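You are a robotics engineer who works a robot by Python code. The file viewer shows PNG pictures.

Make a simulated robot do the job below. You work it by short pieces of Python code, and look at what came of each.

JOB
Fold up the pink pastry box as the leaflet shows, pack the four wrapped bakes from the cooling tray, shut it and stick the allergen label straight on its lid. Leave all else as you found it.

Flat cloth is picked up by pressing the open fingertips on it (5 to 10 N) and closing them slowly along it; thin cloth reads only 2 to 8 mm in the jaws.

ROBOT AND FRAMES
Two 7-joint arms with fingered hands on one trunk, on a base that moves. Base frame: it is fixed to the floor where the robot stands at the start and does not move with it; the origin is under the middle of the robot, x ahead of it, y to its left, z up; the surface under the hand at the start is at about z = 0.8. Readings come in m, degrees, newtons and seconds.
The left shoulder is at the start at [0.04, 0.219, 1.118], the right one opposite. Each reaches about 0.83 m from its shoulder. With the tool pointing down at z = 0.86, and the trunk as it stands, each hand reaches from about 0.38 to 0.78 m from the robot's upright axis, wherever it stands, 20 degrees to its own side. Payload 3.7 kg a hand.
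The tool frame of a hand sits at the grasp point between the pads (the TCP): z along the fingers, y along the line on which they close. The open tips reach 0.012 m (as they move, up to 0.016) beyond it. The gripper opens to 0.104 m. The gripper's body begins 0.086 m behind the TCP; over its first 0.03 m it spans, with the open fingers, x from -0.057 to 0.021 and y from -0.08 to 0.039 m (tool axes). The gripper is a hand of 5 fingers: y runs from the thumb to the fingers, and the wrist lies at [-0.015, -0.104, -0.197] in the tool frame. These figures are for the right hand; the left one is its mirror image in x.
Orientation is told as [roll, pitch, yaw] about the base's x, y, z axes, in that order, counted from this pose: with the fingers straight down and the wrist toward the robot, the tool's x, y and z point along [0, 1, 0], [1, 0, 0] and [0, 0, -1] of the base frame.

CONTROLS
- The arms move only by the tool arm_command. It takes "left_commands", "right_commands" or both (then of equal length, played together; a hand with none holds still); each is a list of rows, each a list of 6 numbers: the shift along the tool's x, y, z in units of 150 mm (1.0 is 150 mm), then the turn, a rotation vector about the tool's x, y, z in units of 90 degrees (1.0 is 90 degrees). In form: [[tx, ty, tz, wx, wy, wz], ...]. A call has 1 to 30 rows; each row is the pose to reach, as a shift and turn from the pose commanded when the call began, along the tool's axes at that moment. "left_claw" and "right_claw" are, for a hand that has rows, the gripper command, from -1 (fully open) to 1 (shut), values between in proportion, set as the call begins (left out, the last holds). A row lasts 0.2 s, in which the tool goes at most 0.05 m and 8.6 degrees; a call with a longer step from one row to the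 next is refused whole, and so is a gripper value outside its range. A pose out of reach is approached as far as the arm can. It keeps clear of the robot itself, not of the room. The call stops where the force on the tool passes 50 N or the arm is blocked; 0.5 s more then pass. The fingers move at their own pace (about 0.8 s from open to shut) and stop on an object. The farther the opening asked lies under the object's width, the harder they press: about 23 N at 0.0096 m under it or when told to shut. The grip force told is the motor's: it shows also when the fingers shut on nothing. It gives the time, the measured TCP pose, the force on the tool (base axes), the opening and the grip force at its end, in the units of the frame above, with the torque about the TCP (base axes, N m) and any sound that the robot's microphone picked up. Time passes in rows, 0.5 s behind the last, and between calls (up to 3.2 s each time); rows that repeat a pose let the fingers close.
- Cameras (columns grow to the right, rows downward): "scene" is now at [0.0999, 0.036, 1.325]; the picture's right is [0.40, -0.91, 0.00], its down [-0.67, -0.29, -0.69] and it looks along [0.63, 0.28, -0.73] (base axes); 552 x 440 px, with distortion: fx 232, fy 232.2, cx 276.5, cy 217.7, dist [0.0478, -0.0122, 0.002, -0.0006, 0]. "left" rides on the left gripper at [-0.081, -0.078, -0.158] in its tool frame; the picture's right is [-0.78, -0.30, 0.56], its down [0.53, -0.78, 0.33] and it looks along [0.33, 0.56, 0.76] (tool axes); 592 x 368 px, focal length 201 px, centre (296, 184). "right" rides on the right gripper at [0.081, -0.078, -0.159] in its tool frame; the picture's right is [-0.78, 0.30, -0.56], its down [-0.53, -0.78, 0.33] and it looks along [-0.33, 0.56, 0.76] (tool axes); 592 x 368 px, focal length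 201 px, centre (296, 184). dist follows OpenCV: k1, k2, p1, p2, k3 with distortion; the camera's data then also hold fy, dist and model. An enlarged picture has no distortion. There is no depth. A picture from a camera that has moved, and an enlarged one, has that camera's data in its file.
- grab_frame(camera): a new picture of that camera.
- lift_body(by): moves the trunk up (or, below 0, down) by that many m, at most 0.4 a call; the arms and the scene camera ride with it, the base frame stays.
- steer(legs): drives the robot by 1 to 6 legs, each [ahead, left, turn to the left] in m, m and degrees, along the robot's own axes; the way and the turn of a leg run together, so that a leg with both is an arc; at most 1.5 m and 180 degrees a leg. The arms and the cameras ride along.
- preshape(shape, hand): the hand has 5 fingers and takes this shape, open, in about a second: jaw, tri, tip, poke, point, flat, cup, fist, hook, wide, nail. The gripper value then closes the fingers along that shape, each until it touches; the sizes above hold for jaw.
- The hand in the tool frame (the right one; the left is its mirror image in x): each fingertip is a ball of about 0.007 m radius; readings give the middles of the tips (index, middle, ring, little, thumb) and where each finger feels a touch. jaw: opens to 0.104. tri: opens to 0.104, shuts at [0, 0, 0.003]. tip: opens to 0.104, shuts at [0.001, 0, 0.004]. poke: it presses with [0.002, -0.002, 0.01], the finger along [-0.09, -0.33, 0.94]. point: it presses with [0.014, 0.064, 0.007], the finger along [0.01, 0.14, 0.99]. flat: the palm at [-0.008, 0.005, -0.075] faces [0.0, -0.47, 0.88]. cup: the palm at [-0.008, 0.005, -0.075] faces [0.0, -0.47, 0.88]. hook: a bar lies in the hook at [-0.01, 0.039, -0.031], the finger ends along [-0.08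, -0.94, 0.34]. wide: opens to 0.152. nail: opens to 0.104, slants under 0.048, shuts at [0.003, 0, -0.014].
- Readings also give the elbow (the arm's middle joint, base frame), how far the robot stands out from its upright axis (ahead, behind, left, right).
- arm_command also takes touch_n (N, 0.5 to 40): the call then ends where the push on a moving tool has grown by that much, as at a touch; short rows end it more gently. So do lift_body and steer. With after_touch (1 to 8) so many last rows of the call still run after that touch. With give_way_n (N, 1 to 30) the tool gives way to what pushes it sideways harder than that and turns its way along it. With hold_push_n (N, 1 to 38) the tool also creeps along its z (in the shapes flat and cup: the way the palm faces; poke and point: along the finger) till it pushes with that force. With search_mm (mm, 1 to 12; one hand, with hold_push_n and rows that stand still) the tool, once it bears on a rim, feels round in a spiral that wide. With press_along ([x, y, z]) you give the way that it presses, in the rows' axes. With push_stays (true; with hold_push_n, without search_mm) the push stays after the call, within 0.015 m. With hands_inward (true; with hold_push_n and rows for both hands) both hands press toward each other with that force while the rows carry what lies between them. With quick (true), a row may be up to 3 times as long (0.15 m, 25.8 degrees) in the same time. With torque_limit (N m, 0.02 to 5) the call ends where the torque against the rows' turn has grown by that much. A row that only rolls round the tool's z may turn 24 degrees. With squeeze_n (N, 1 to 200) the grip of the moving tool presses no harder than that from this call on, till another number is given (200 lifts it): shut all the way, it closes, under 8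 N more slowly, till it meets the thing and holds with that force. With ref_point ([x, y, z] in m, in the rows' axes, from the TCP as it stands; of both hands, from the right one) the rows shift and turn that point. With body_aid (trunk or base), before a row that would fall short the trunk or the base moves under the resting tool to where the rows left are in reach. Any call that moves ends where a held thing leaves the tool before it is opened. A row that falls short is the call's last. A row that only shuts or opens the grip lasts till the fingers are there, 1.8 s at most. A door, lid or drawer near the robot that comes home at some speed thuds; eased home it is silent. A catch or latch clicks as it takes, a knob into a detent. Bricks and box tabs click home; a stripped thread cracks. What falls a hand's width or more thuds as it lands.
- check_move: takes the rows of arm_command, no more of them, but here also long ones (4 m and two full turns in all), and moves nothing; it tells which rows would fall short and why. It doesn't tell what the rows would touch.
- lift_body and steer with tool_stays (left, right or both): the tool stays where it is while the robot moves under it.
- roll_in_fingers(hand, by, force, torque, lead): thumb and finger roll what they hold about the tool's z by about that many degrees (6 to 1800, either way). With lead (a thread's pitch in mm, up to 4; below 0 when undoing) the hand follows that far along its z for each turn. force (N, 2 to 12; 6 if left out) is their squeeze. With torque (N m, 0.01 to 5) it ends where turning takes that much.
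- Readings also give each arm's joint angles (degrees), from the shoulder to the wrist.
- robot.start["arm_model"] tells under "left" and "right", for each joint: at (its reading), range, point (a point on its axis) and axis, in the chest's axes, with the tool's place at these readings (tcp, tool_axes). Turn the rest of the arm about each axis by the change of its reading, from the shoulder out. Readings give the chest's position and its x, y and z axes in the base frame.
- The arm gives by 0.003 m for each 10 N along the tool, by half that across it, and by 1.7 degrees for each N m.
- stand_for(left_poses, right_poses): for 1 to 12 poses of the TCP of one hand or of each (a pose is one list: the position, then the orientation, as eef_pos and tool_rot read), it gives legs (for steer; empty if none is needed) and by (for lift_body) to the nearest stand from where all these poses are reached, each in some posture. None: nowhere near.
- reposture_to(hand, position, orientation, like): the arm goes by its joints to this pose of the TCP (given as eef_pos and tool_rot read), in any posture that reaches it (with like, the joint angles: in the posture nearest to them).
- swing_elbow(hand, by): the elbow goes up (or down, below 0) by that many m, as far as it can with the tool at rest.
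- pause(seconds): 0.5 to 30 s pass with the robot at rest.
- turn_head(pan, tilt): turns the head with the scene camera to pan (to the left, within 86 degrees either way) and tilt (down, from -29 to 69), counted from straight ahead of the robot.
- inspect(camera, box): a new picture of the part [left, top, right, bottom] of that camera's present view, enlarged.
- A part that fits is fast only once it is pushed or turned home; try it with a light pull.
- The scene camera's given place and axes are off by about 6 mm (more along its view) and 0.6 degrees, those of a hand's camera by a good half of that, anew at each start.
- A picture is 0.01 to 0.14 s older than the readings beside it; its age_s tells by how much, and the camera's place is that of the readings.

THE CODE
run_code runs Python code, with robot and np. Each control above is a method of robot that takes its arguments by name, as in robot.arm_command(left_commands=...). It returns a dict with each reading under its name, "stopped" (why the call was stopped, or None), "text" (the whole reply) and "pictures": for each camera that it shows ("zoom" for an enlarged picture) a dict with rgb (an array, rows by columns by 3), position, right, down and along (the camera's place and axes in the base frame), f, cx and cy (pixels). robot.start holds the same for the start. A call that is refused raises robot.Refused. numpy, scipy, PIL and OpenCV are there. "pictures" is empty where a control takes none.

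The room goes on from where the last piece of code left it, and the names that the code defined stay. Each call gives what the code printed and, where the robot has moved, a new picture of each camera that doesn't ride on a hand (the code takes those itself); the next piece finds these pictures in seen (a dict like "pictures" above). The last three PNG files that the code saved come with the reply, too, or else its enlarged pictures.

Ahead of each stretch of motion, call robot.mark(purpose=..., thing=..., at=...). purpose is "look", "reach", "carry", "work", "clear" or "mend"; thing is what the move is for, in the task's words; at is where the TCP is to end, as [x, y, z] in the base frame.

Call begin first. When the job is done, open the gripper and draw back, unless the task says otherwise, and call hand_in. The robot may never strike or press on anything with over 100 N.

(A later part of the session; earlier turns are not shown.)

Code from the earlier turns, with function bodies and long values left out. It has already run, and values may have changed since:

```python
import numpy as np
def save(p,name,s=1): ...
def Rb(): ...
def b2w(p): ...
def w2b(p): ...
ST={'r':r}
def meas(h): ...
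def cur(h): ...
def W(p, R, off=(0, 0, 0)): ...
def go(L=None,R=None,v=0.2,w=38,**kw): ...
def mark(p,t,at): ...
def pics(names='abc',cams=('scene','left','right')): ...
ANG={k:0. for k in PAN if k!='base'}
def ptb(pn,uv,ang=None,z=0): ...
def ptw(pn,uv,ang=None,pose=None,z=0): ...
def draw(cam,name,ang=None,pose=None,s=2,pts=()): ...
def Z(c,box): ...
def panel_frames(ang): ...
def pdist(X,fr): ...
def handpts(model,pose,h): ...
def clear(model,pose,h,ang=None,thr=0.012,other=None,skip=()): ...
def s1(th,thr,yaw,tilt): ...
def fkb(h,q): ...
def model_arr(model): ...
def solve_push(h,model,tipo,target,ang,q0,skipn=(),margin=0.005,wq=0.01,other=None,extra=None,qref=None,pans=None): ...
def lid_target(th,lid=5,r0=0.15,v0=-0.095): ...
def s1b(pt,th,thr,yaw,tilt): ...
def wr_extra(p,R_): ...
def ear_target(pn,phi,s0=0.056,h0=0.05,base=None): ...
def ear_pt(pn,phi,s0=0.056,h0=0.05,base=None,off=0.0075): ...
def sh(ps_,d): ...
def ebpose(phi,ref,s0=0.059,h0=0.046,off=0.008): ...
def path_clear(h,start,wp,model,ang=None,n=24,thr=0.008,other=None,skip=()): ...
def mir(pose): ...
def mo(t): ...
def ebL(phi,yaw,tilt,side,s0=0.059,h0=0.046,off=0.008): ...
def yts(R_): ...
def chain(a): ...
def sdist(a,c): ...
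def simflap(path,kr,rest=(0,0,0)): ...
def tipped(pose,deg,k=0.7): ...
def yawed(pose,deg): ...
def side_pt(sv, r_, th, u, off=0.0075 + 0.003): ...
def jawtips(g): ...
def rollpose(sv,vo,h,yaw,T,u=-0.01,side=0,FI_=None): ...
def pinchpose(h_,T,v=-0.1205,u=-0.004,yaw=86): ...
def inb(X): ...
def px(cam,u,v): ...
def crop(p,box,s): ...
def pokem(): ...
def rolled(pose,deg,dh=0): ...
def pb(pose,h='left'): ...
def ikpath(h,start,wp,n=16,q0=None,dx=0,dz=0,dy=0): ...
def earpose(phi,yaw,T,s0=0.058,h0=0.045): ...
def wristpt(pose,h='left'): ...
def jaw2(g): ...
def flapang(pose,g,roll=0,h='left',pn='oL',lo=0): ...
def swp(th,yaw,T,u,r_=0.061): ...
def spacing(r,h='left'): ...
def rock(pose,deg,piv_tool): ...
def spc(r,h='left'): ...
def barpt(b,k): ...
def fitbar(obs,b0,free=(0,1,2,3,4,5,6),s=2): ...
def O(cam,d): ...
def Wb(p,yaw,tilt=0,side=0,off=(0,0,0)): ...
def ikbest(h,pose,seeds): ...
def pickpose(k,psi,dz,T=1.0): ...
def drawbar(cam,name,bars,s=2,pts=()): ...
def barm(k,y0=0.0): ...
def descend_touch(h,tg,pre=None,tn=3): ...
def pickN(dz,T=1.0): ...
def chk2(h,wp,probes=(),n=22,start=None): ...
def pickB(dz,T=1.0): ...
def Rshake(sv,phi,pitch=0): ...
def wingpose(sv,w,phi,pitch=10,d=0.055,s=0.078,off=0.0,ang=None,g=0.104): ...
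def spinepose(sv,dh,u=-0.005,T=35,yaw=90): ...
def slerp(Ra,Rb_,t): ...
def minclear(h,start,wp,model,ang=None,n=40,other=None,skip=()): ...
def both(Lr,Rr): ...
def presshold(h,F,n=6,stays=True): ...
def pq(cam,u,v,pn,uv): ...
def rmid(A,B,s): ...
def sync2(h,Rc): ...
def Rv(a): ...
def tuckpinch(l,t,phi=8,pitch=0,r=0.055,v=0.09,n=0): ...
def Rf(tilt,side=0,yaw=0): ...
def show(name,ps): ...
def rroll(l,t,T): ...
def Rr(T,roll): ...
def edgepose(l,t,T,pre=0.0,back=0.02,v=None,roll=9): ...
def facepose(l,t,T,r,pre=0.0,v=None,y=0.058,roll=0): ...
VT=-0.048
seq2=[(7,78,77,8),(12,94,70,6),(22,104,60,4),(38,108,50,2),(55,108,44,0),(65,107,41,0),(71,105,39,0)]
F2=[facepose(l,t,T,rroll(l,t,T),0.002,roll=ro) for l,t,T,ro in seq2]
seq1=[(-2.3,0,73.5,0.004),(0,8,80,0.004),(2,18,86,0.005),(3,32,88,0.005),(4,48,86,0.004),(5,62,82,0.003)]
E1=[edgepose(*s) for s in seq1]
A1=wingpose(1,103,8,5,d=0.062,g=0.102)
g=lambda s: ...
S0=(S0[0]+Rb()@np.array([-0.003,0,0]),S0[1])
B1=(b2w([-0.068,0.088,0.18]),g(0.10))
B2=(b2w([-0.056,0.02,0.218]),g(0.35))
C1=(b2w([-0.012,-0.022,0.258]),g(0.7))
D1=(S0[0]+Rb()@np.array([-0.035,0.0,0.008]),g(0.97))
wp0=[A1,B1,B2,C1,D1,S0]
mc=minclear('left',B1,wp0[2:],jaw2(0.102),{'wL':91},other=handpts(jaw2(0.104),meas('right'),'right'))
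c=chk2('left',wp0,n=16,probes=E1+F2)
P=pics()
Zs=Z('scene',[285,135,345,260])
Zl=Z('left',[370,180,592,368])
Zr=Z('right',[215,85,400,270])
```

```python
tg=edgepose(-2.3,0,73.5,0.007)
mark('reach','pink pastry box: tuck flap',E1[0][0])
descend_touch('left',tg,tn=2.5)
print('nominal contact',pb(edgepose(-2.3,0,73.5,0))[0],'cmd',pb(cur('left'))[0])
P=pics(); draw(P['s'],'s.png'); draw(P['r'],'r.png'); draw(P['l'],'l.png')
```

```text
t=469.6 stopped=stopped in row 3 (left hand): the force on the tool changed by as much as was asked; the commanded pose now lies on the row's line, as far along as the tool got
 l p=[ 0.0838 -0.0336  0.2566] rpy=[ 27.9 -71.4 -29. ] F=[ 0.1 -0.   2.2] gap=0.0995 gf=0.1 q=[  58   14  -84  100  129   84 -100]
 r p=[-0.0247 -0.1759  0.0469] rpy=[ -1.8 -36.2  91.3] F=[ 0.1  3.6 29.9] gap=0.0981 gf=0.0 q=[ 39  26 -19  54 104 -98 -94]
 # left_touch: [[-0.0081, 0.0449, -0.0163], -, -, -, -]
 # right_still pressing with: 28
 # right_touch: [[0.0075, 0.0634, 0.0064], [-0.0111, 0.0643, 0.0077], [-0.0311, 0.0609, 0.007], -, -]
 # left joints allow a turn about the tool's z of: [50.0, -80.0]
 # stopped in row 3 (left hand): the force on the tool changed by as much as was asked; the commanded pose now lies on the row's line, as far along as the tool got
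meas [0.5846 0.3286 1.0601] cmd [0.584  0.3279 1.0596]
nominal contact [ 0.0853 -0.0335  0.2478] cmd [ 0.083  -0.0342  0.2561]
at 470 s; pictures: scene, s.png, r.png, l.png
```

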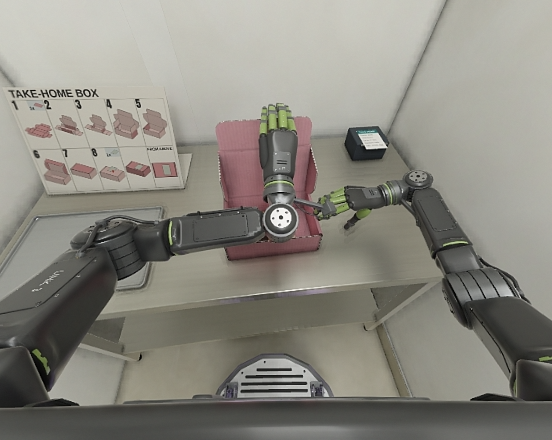

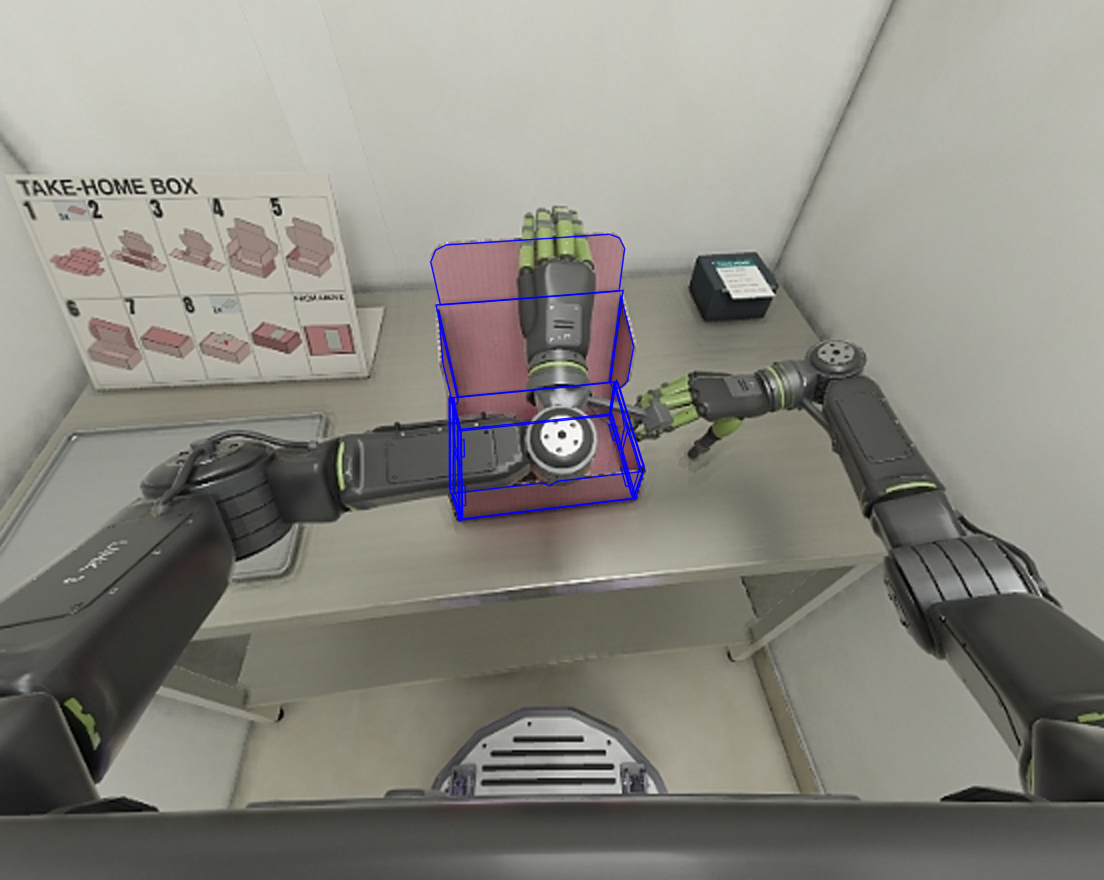

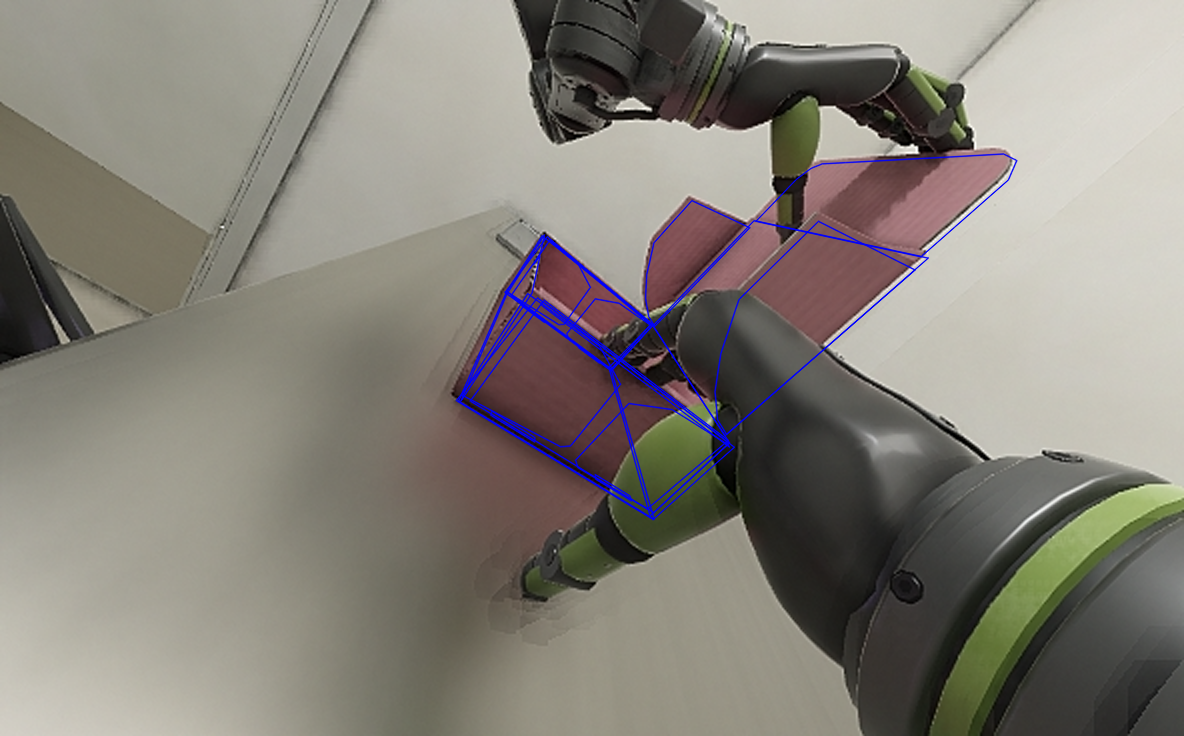

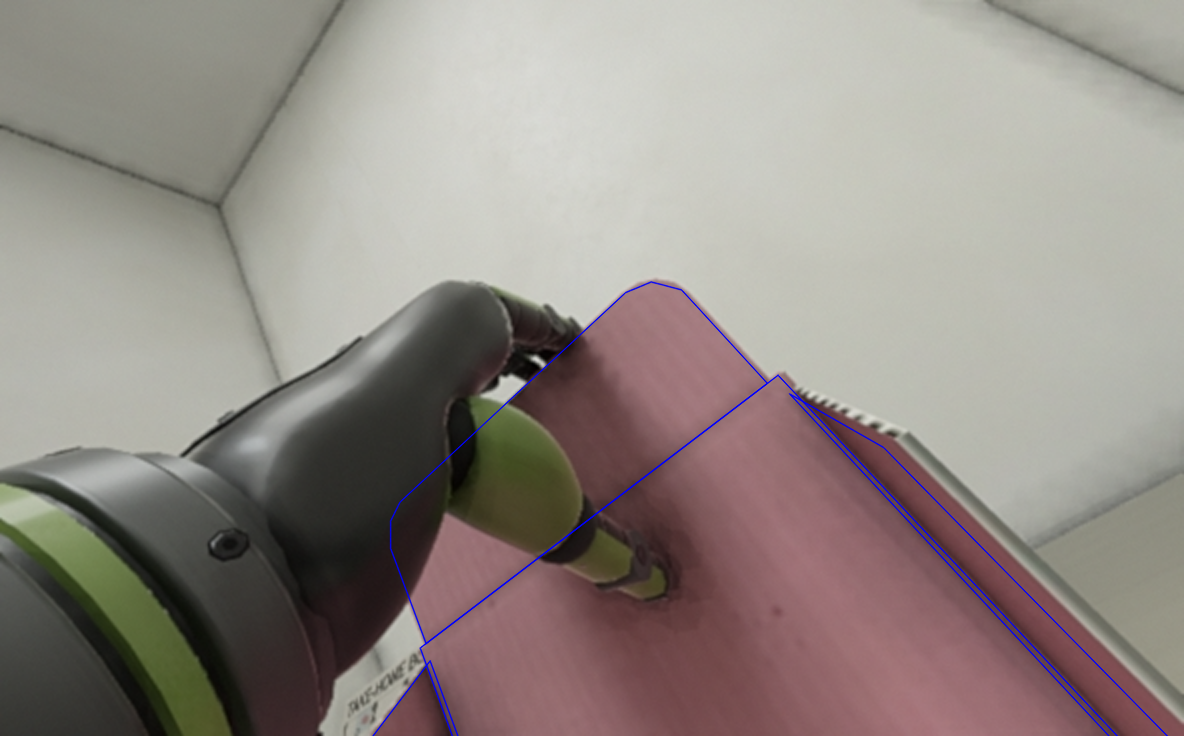

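```python
p,R_=cur('left');E=ptw('tuck',(0.384,VT),{**ANG,'lid':-2.3,'tuck':0},z=-0.003)
EO=R_.T@(E-p-np.array([0,0,0.0013]));print(EO)
def edgepose(l,t,T,pre=0.0,roll=9):
    a={**ANG,'lid':l,'tuck':t}
    E=ptb('tuck',(0.384,VT),a,z=-0.003);H=ptb('lid',(0.157,VT),a,z=-0.0015);d=(H-E)/np.linalg.norm(H-E)
    return W(E+pre*d,Rr(T,roll),EO)
seq1=[(-1.8,2,75,0.0035,9),(0,9,79,0.0045,9),(2,19,81,0.005,8),(3,32,80,0.005,7),(4,48,76,0.004,6),(5,62,72,0.003,5)]
E1=[edgepose(*s) for s in seq1]
for s,ps in zip(seq1,E1): print(s,pb(ps)[0],{k:v for k,v in clear(jaw2(0.102),ps,'left',{'lid':s[0],'tuck':s[1]},0.02).items() if not k.endswith('/tuck')})
c=chk2('left',E1);print(c)
if 'every row' in c[1]:
    mark('work','pink pastry box: fold the tuck flap',E1[-1][0])
    go(L=E1,v=0.05)
P=pics(); A_={**ANG,'lid':5,'tuck':62}; draw(P['s'],'s.png',A_); draw(P['r'],'r.png',A_); draw(P['l'],'l.png',A_)
```

```text
[-0.0067  0.0463 -0.011 ]
(-1.8, 2, 75, 0.0035, 9) [ 0.0796 -0.0341  0.254 ] {'thD/lid': 3}
(0, 9, 79, 0.0045, 9) [ 0.0672 -0.0341  0.2522] {'thD/lid': 7}
(2, 19, 81, 0.005, 8) [ 0.0493 -0.0349  0.2476] {'thD/lid': 19}
(3, 32, 80, 0.005, 7) [ 0.0306 -0.0357  0.2391] {}
(4, 48, 76, 0.004, 6) [ 0.0093 -0.0365  0.2251] {}
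(5, 62, 72, 0.003, 5) [-0.0065 -0.0373  0.2097] {}
(np.float64(0.6), 'every row is in reach')
t=472.3 stopped=None
 l p=[-0.0074 -0.0363  0.2117] rpy=[ 15.2 -71.7 -16.6] F=[-1.6 -1.3  4.2] gap=0.1030 gf=0.1 q=[  48   12  -89  107  118   96 -102]
 r p=[-0.0248 -0.1763  0.0467] rpy=[ -1.5 -35.9  91.1] F=[ 2.   2.5 28.4] gap=0.1035 gf=0.1 q=[ 39  26 -19  54 104 -97 -94]
 # left_touch: [[-0.0083, 0.0367, -0.0113], -, -, -, -]
 # right_still pressing with: 28
 # right_touch: [[0.009, 0.063, 0.0073], [-0.0115, 0.0656, 0.0083], [-0.0283, 0.061, 0.0073], -, -]
 # left joints allow a turn about the tool's z of: [70.0, -70.0]
at 472 s; pictures: scene, s.png, r.png, l.png
```

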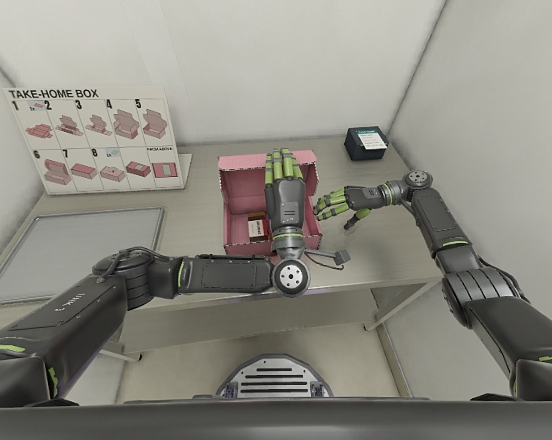

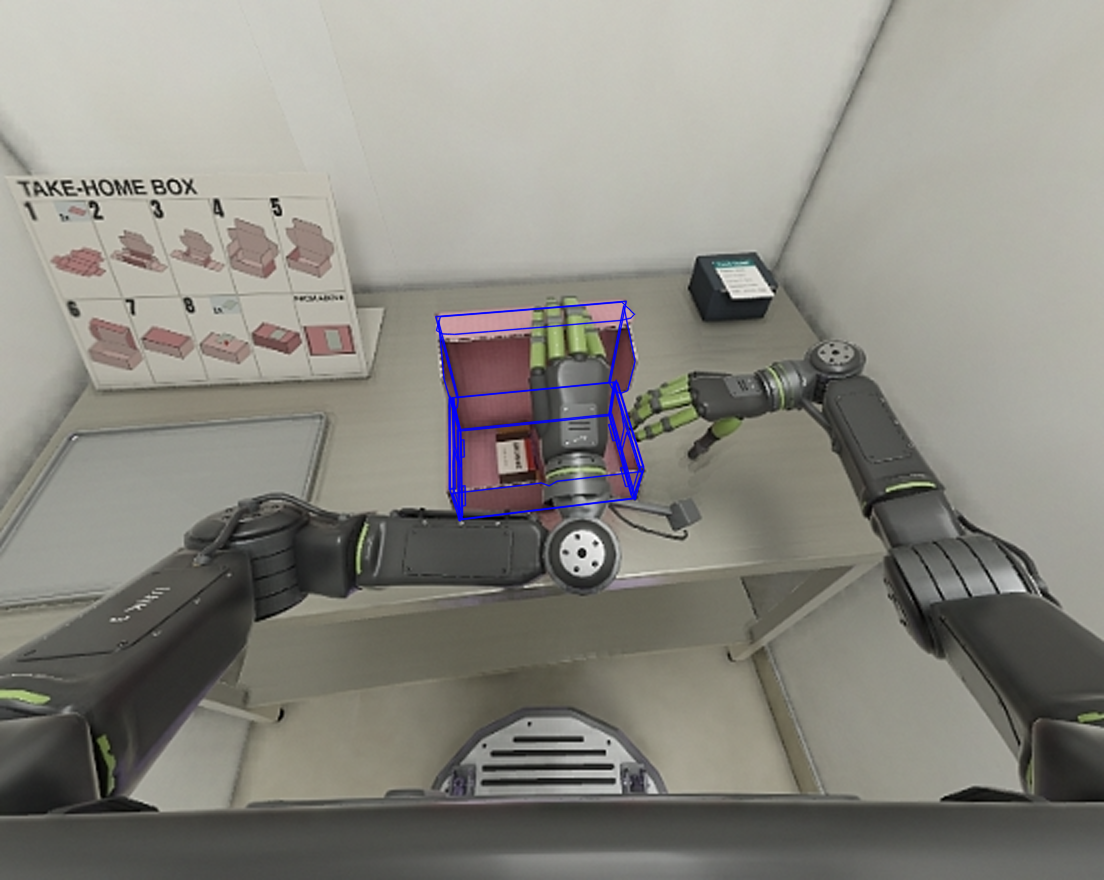

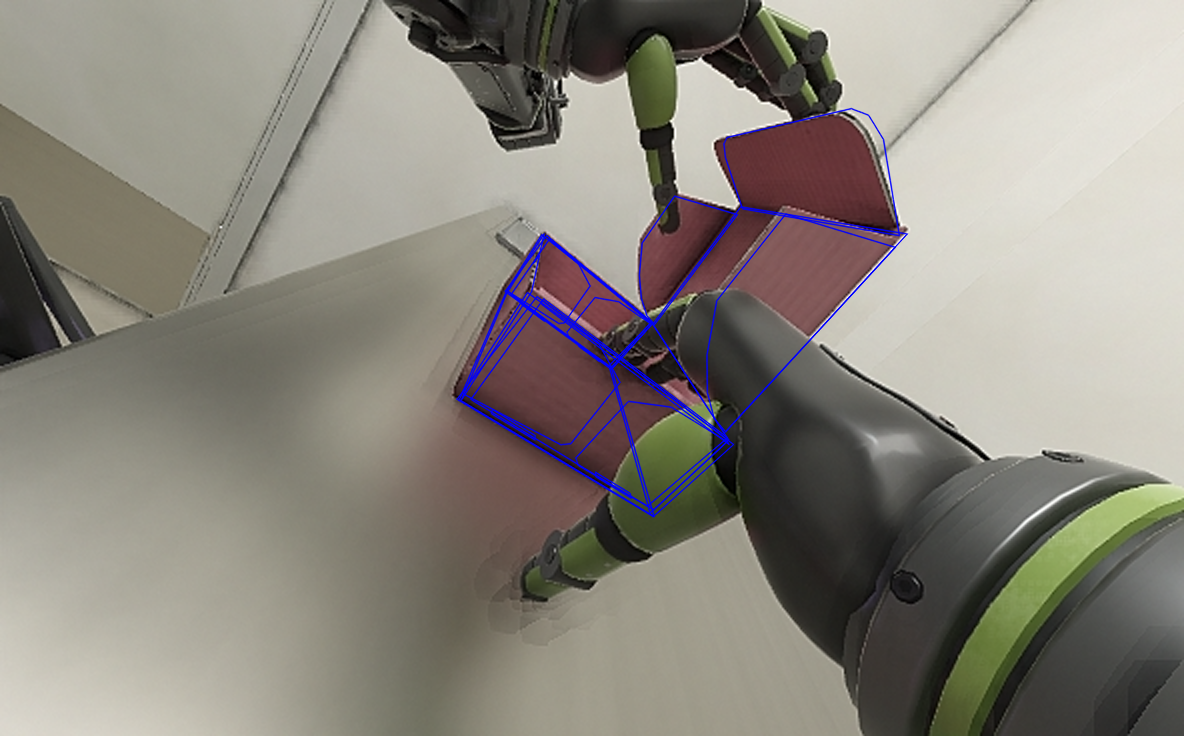

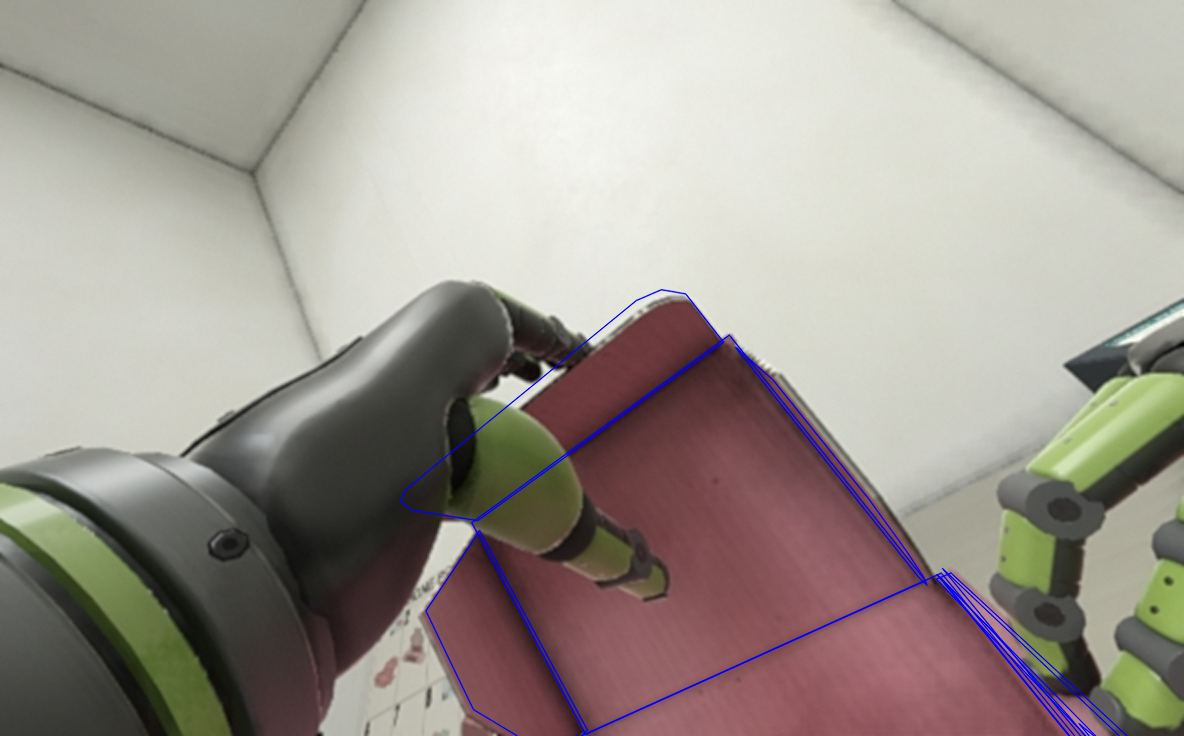

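```python
print(ST['r']['left_fingertips'])
p,R_=meas('left');print(w2b(p+np.array(ST['r']['left_fingertips'])@R_.T).round(4))
Zl=Z('left',[230,125,400,230]); Zr=Z('right',[345,0,470,125]); Zs=Z('scene',[210,140,325,200])
A_={**ANG,'lid':5,'tuck':68}
draw(Zs,'a.png',A_); draw(Zl,'b.png',A_); draw(Zr,'c.png',A_)
```

```text
[[-0.0056, 0.0474, 0.0057], [0.0107, 0.0581, 0.0048], [0.0281, 0.0583, -0.0002], [0.0431, 0.0552, -0.0174], [0.0002, -0.0588, 0.0017]]
[[ 0.0121 -0.0461  0.2545]
 [ 0.0151 -0.0308  0.2663]
 [ 0.011  -0.0135  0.2694]
 [-0.0058  0.0019  0.2729]
 [-0.0234 -0.0308  0.1554]]
at 472 s; pictures: a.png, b.png, c.png
```

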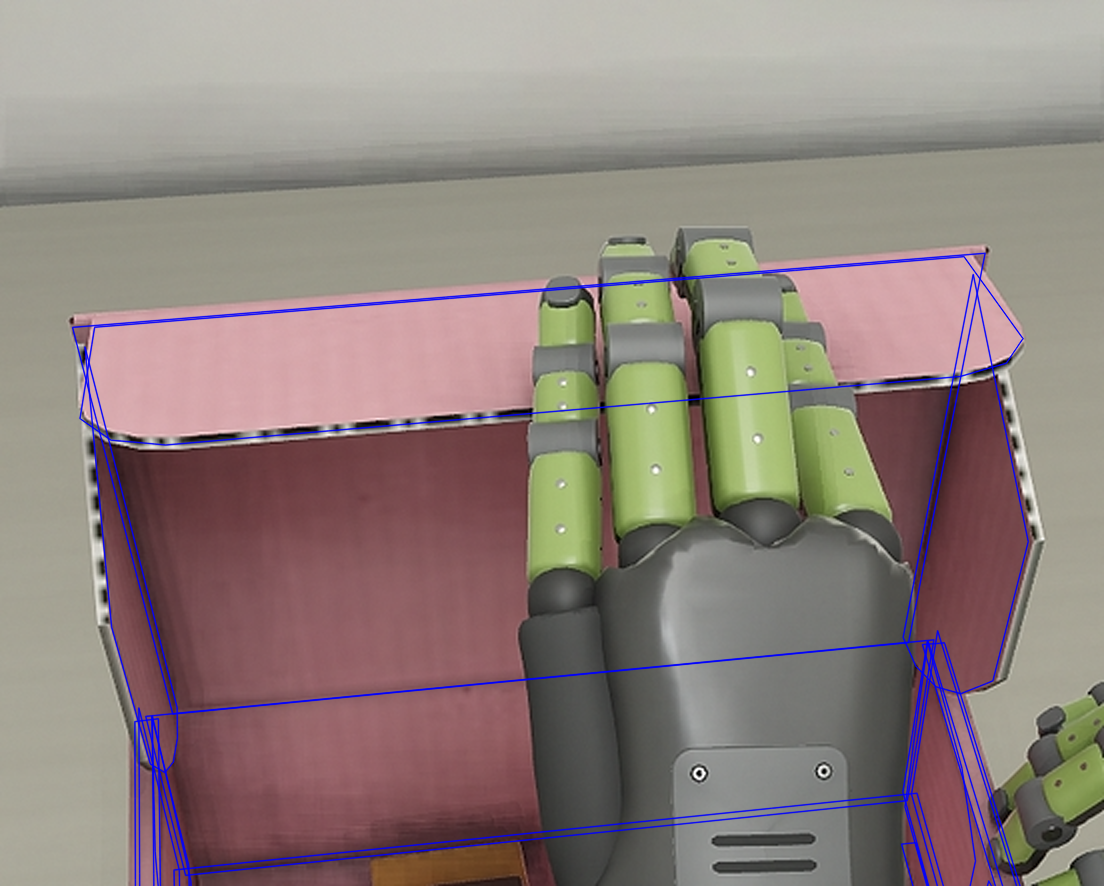

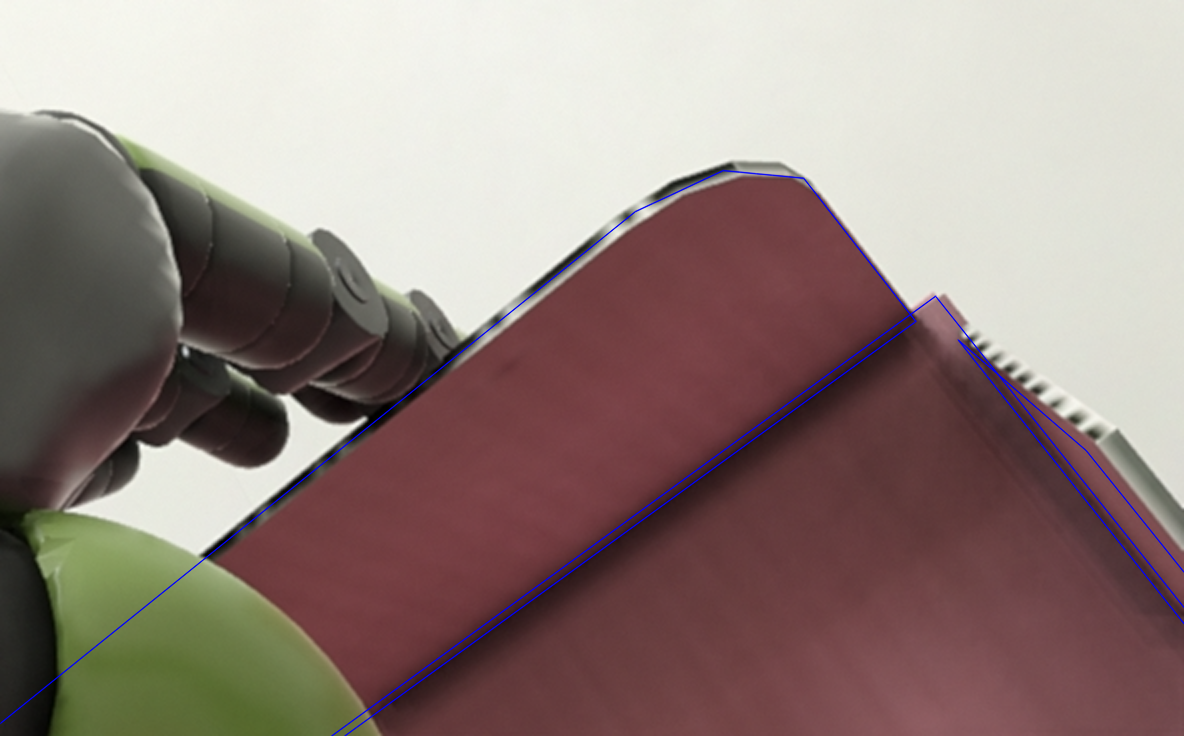

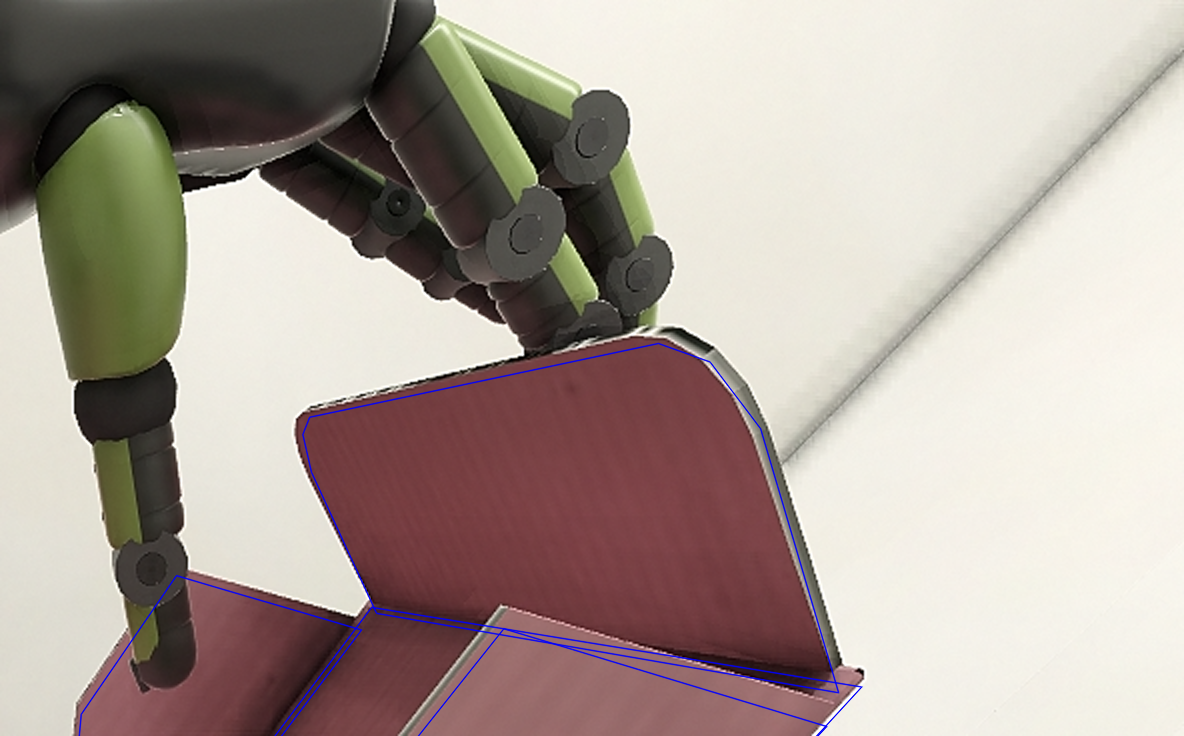

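```python
def facepose(l,t,T,r,pre,roll,off):
    a={**ANG,'lid':l,'tuck':t}
    return W(ptb('tuck',(0.312+r,-0.047),a,z=-0.003-0.007+pre),Rr(T,roll),off)
IX=np.array([-0.0056,0.0474,0.0057])
print(pb(facepose(5,68,72,0.0554,0.0035,5,IX))[0],pb(cur('left'))[0])
rr=lambda l,t,T:0.0554-0.007*np.radians(l+t+0.9-T-2)
seqA=[(7,80,70,4),(12,93,66,3),(22,101,60,2)]
FA=[facepose(l,t,T,rr(l,t,T),0.003,ro,IX) for l,t,T,ro in seqA]
for s,ps in zip(seqA,FA): print(s,pb(ps)[0],{k:v for k,v in clear(jaw2(0.102),ps,'left',{'lid':s[0],'tuck':s[1]},0.025).items() if not k.endswith('/tuck')})
c=chk2('left',FA);print(c)
if 'every row' in c[1]:
    mark('work','pink pastry box: fold the tuck flap',FA[-1][0])
    go(L=FA,v=0.06)
print(ST['r']['left_fingertips'])
p,R_=meas('left');print(w2b(p+np.array(ST['r']['left_fingertips'])@R_.T).round(4))
P=pics(); A_={**ANG,'lid':22,'tuck':101}; draw(P['s'],'s.png',A_); draw(P['r'],'r.png',A_); draw(P['l'],'l.png',A_)
```

```text
[-0.0097 -0.0373  0.2082] [-0.0065 -0.0373  0.2097]
(7, 80, 70, 4) [-0.018  -0.0381  0.1954] {}
(12, 93, 66, 3) [-0.0313 -0.0389  0.1784] {}
(22, 101, 60, 2) [-0.0537 -0.0397  0.1592] {'thD/F': 22}
(np.float64(0.4), 'every row is in reach')
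t=474.0 stopped=None
 l p=[-0.0558 -0.037   0.1614] rpy=[  4.1 -60.7  -4.9] F=[-1.4  0.1  3.8] gap=0.1004 gf=0.0 q=[  38    9  -87  111  119  100 -105]
 r p=[-0.0253 -0.1764  0.045 ] rpy=[ -1.5 -35.9  91. ] F=[ 2.2  3.  27.5] gap=0.1035 gf=0.1 q=[ 39  26 -19  54 104 -98 -94]
 # left_touch: [[-0.0063, 0.0539, 0.0072], [0.0111, 0.055, 0.008], -, -, -]
 # right_still pressing with: 28
 # right_touch: [[0.0091, 0.0638, 0.0076], [-0.0106, 0.0647, 0.0087], [-0.028, 0.0612, 0.0061], -, -]
 # left joints allow a turn about the tool's z of: [70.0, -50.0]
[[-0.0062, 0.0574, 0.0024], [0.0107, 0.0591, 0.0039], [0.0274, 0.0589, 0.0007], [0.0431, 0.0552, -0.0174], [0.0002, -0.0588, 0.0017]]
[[-0.0259 -0.0456  0.2101]
 [-0.0234 -0.0288  0.2114]
 [-0.0259 -0.0121  0.2134]
 [-0.0431  0.0038  0.2195]
 [-0.083  -0.0344  0.1093]]
at 474 s; pictures: scene, s.png, r.png, l.png
```

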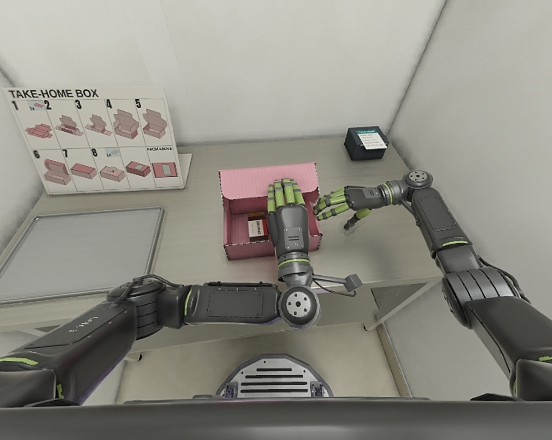

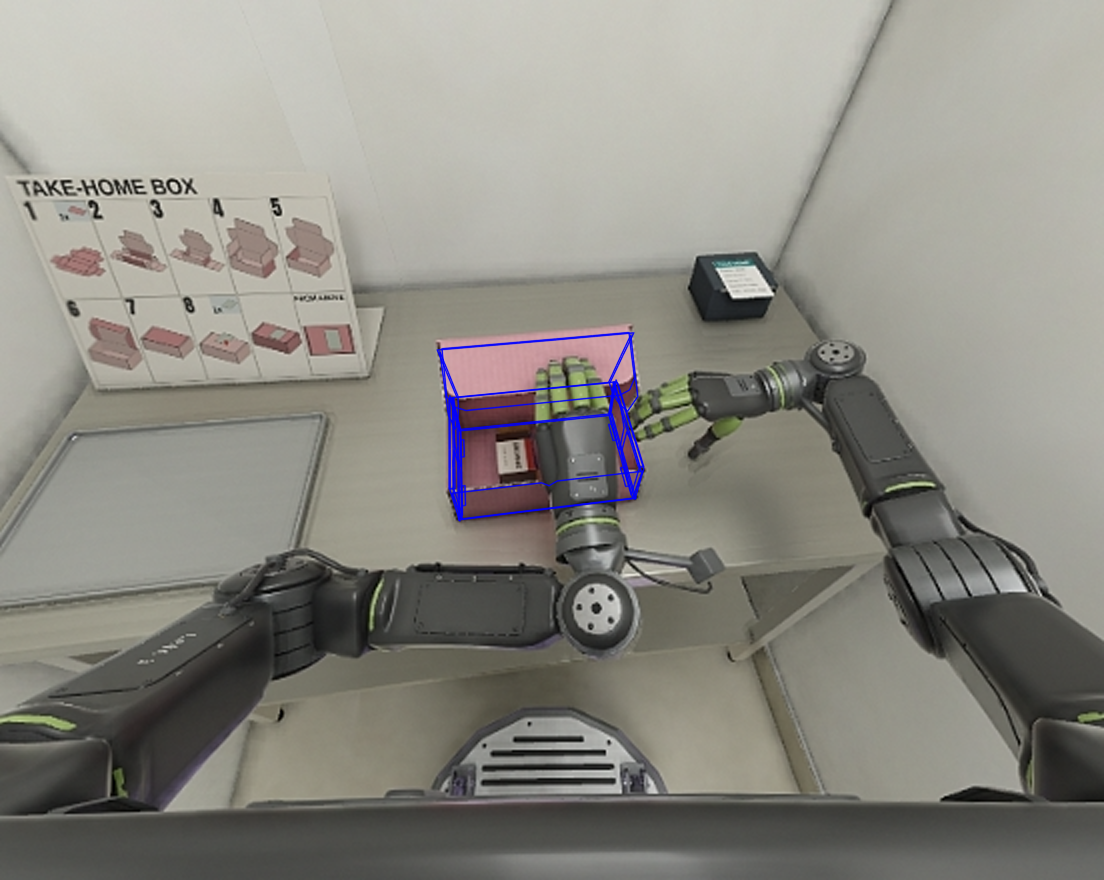

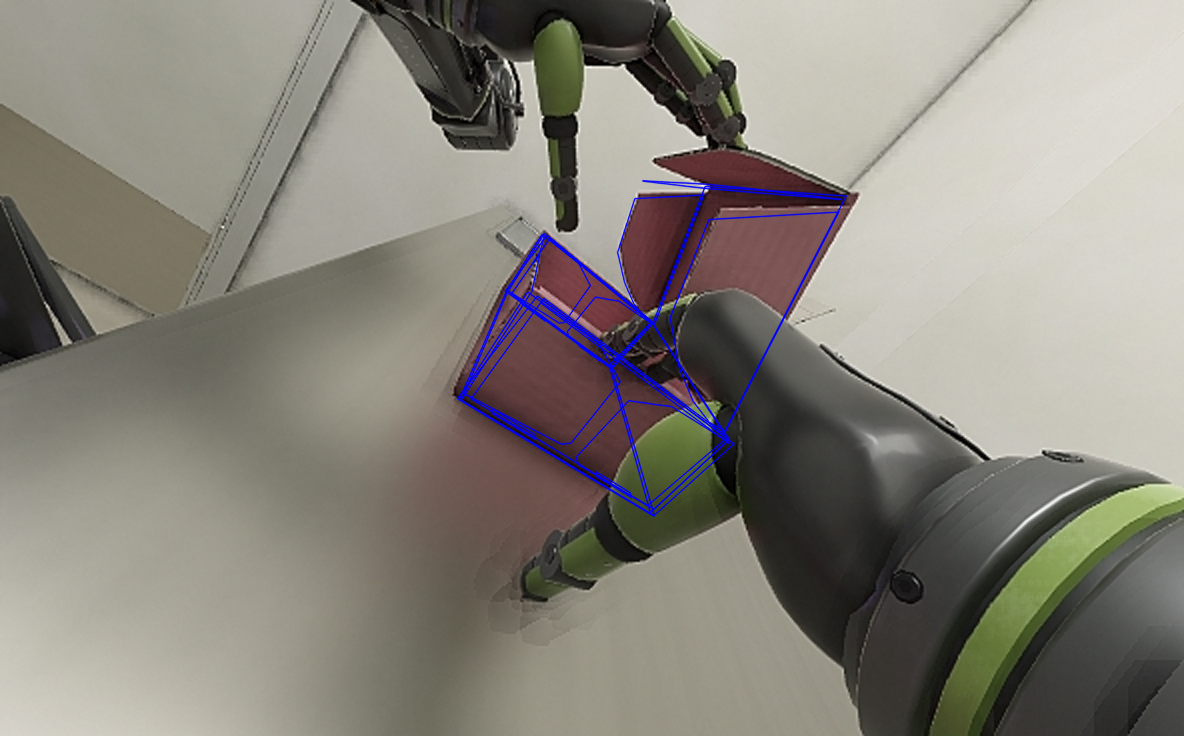

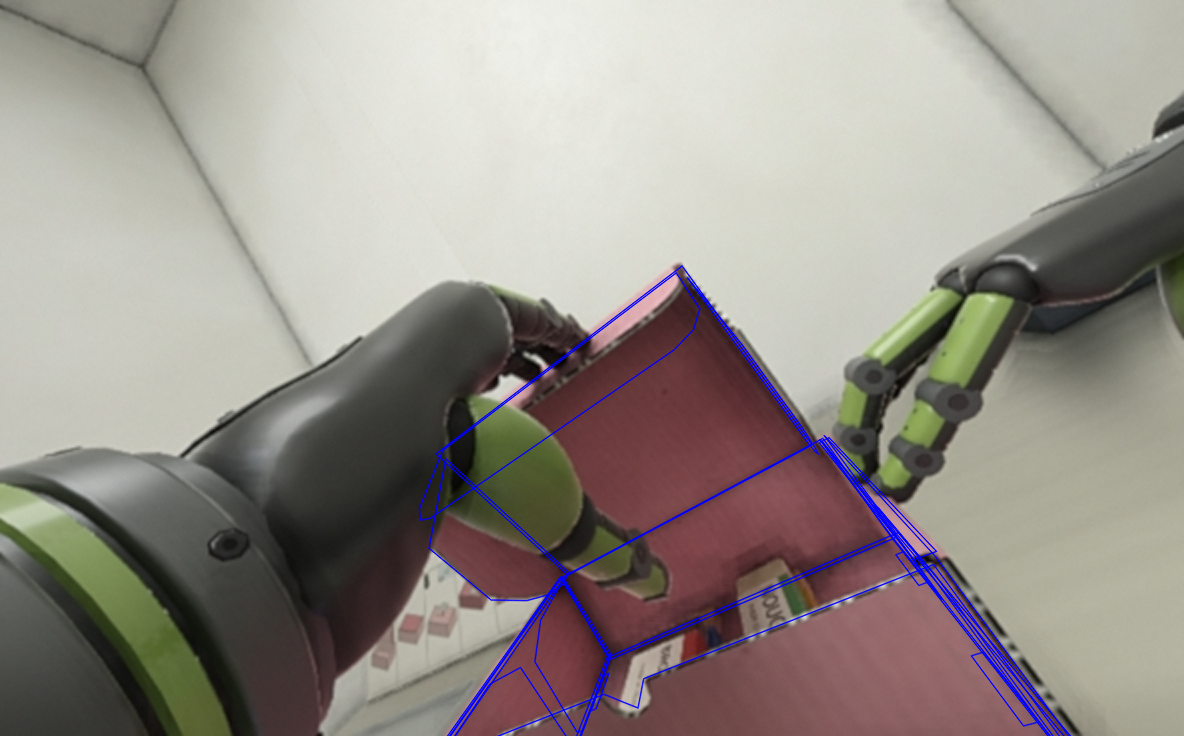

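```python
Zl=Z('left',[230,115,420,233]); Zr=Z('right',[300,50,445,140]); Zs=Z('scene',[210,150,325,215])
A_={**ANG,'lid':20,'tuck':90}
draw(Zs,'a.png',A_); draw(Zl,'b.png',A_); draw(Zr,'c.png',A_)
def onface(l,t,X):
    a={**ANG,'lid':l,'tuck':t};o=ptb('tuck',(0.312,X[1]),a,z=-0.003);d=ptb('tuck',(1.312,X[1]),a,z=-0.003)-o;n=ptb('tuck',(0.312,X[1]),a,z=-1.003)-o
    return round((X-o)@d,4),round((X-o)@n,4)
Ft=w2b(p+np.array(ST['r']['left_fingertips'])@R_.T)
print(onface(20,90,Ft[0]),onface(20,90,Ft[1]))
```

```text
(np.float64(0.0494), np.float64(0.0053)) (np.float64(0.0465), np.float64(0.0056))
at 474 s; pictures: a.png, b.png, c.png
```

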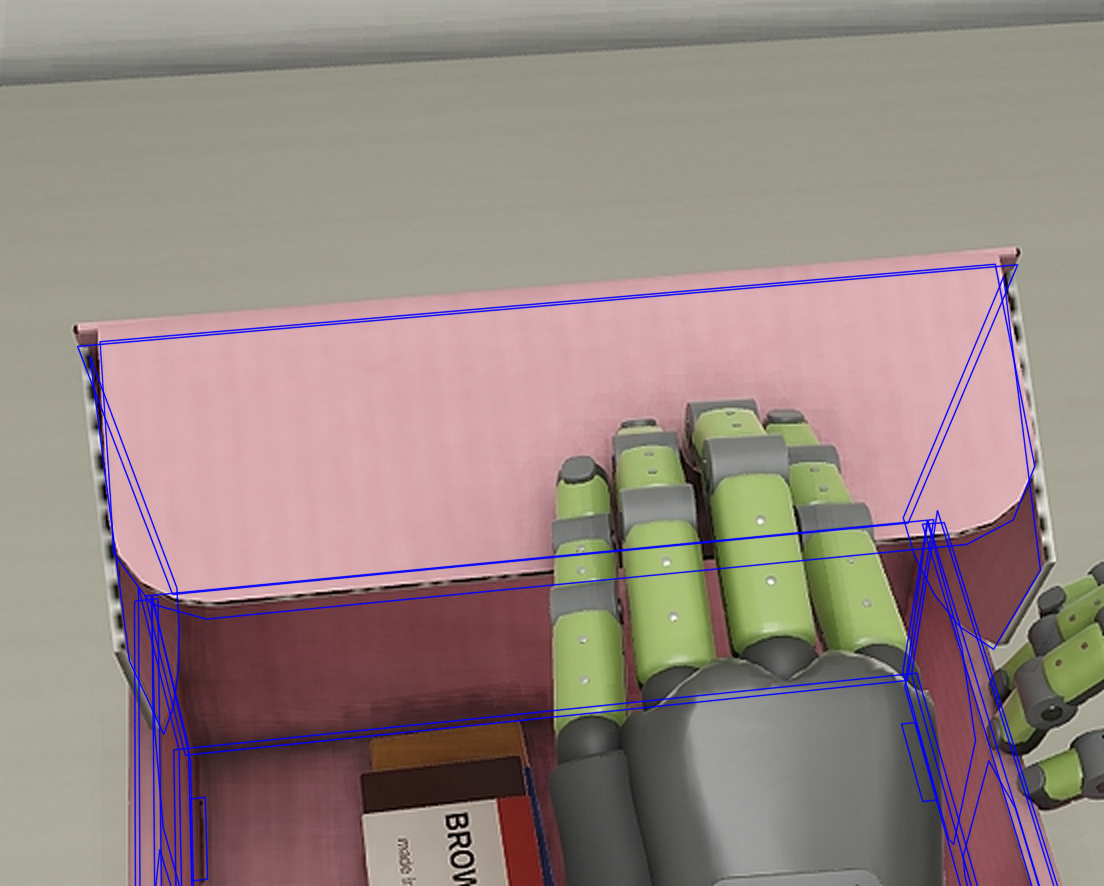

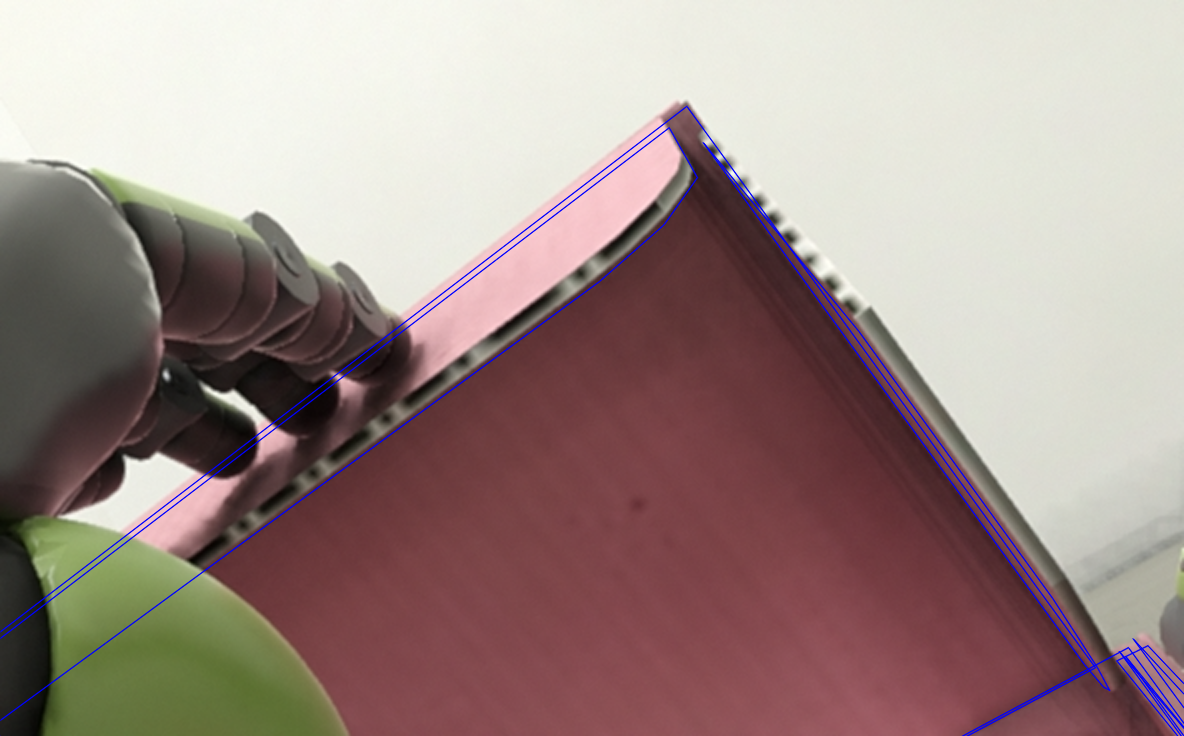

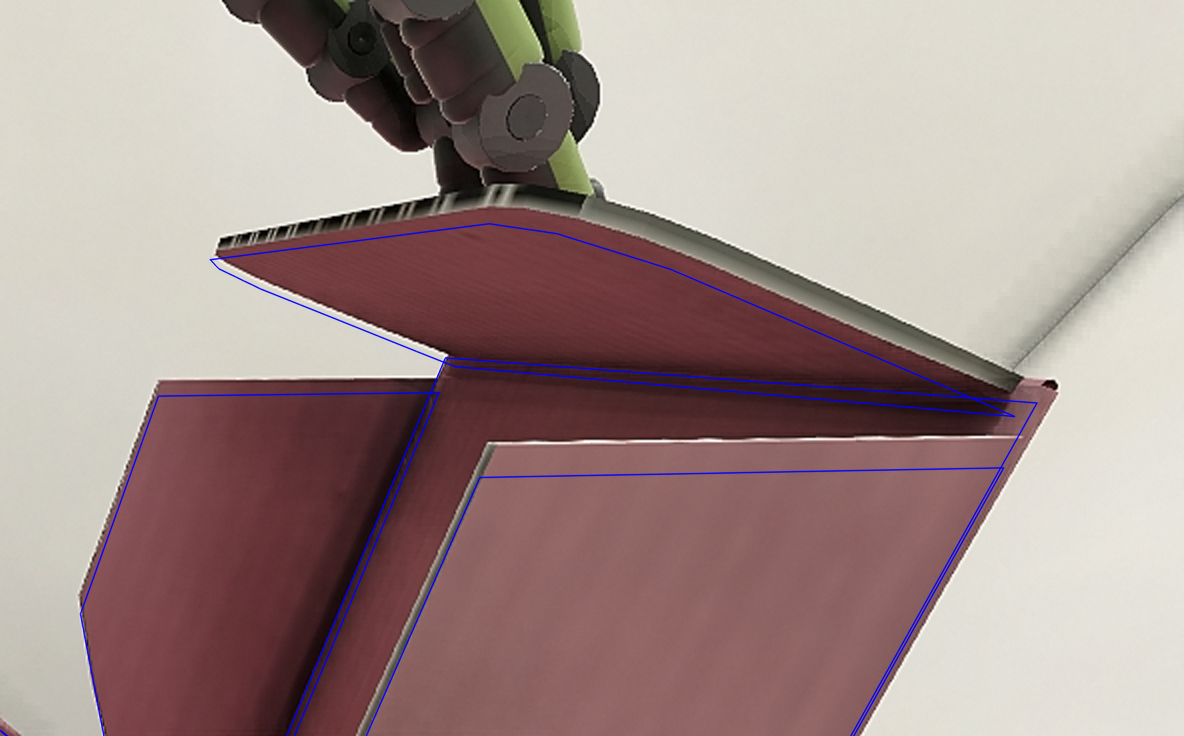

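```python
IX=np.array([-0.006,0.058,0.0033])
print(pb(facepose(19.5,90,60,0.048,0.0035,2,IX))[0],pb(cur('left'))[0])
rr=lambda l,t,T:0.048-0.007*np.radians(l+t+0.9-T-50)
seqB=[(24,99,56,1.5),(38,105,49,1),(55,106,44,0)]
FB=[facepose(l,t,T,rr(l,t,T),0.0035,ro,IX) for l,t,T,ro in seqB]
for s,ps in zip(seqB,FB): print(s,pb(ps)[0],{k:v for k,v in clear(jaw2(0.102),ps,'left',{'lid':s[0],'tuck':s[1]},0.025).items() if not k.endswith('/tuck')})
mc=minclear('left',cur('left'),FB,jaw2(0.102),skip=('tuck','lid','wL','wR'));print(mc)
c=chk2('left',FB);print(c)
if 'every row' in c[1] and not mc:
    mark('work','pink pastry box: shut the lid',FB[-1][0])
    go(L=FB,v=0.06)
print(ST['r']['left_fingertips'])
p,R_=meas('left');Ft=w2b(p+np.array(ST['r']['left_fingertips'])@R_.T);print(Ft.round(4))
P=pics(); A_={**ANG,'lid':55,'tuck':106}; draw(P['s'],'s.png',A_); draw(P['r'],'r.png',A_); draw(P['l'],'l.png',A_)
```

```text
[-0.0546 -0.039   0.1614] [-0.0537 -0.0397  0.1592]
(24, 99, 56, 1.5) [-0.0632 -0.0395  0.1497] {'thD/F': 16}
(38, 105, 49, 1) [-0.089  -0.04    0.1243] {}
(55, 106, 44, 0) [-0.1116 -0.041   0.0894] {'ixD/lid': 24, 'miD/lid': 24, 'riD/lid': 25}
{}
(np.float64(0.5), 'every row is in reach')
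t=476.1 stopped=None
 l p=[-0.1119 -0.0404  0.09  ] rpy=[  0.4 -44.3  -0.6] F=[ 0.6 -0.1 -1.1] gap=0.1028 gf=0.1 q=[  22    5  -82  112  120   99 -108]
 r p=[-0.0242 -0.1764  0.045 ] rpy=[ -1.6 -35.8  90.9] F=[ 0.5  1.8 26.4] gap=0.1030 gf=0.1 q=[ 39  26 -19  54 104 -97 -94]
 # right_still pressing with: 28
 # right_touch: [[0.0082, 0.0633, 0.0059], [-0.0114, 0.0653, 0.0072], [-0.0288, 0.0618, 0.0058], -, -]
 # left joints allow a turn about the tool's z of: [60.0, -30.0]
[[-0.0058, 0.0527, 0.0042], [0.0111, 0.0565, 0.0042], [0.0274, 0.0589, 0.0007], [0.0431, 0.0552, -0.0174], [0.0002, -0.0588, 0.0017]]
[[-0.0713 -0.0466  0.1238]
 [-0.0685 -0.0297  0.1265]
 [-0.0691 -0.0134  0.1308]
 [-0.0844  0.0023  0.1412]
 [-0.1528 -0.0398  0.0477]]
at 476 s; pictures: scene, s.png, r.png, l.png
```

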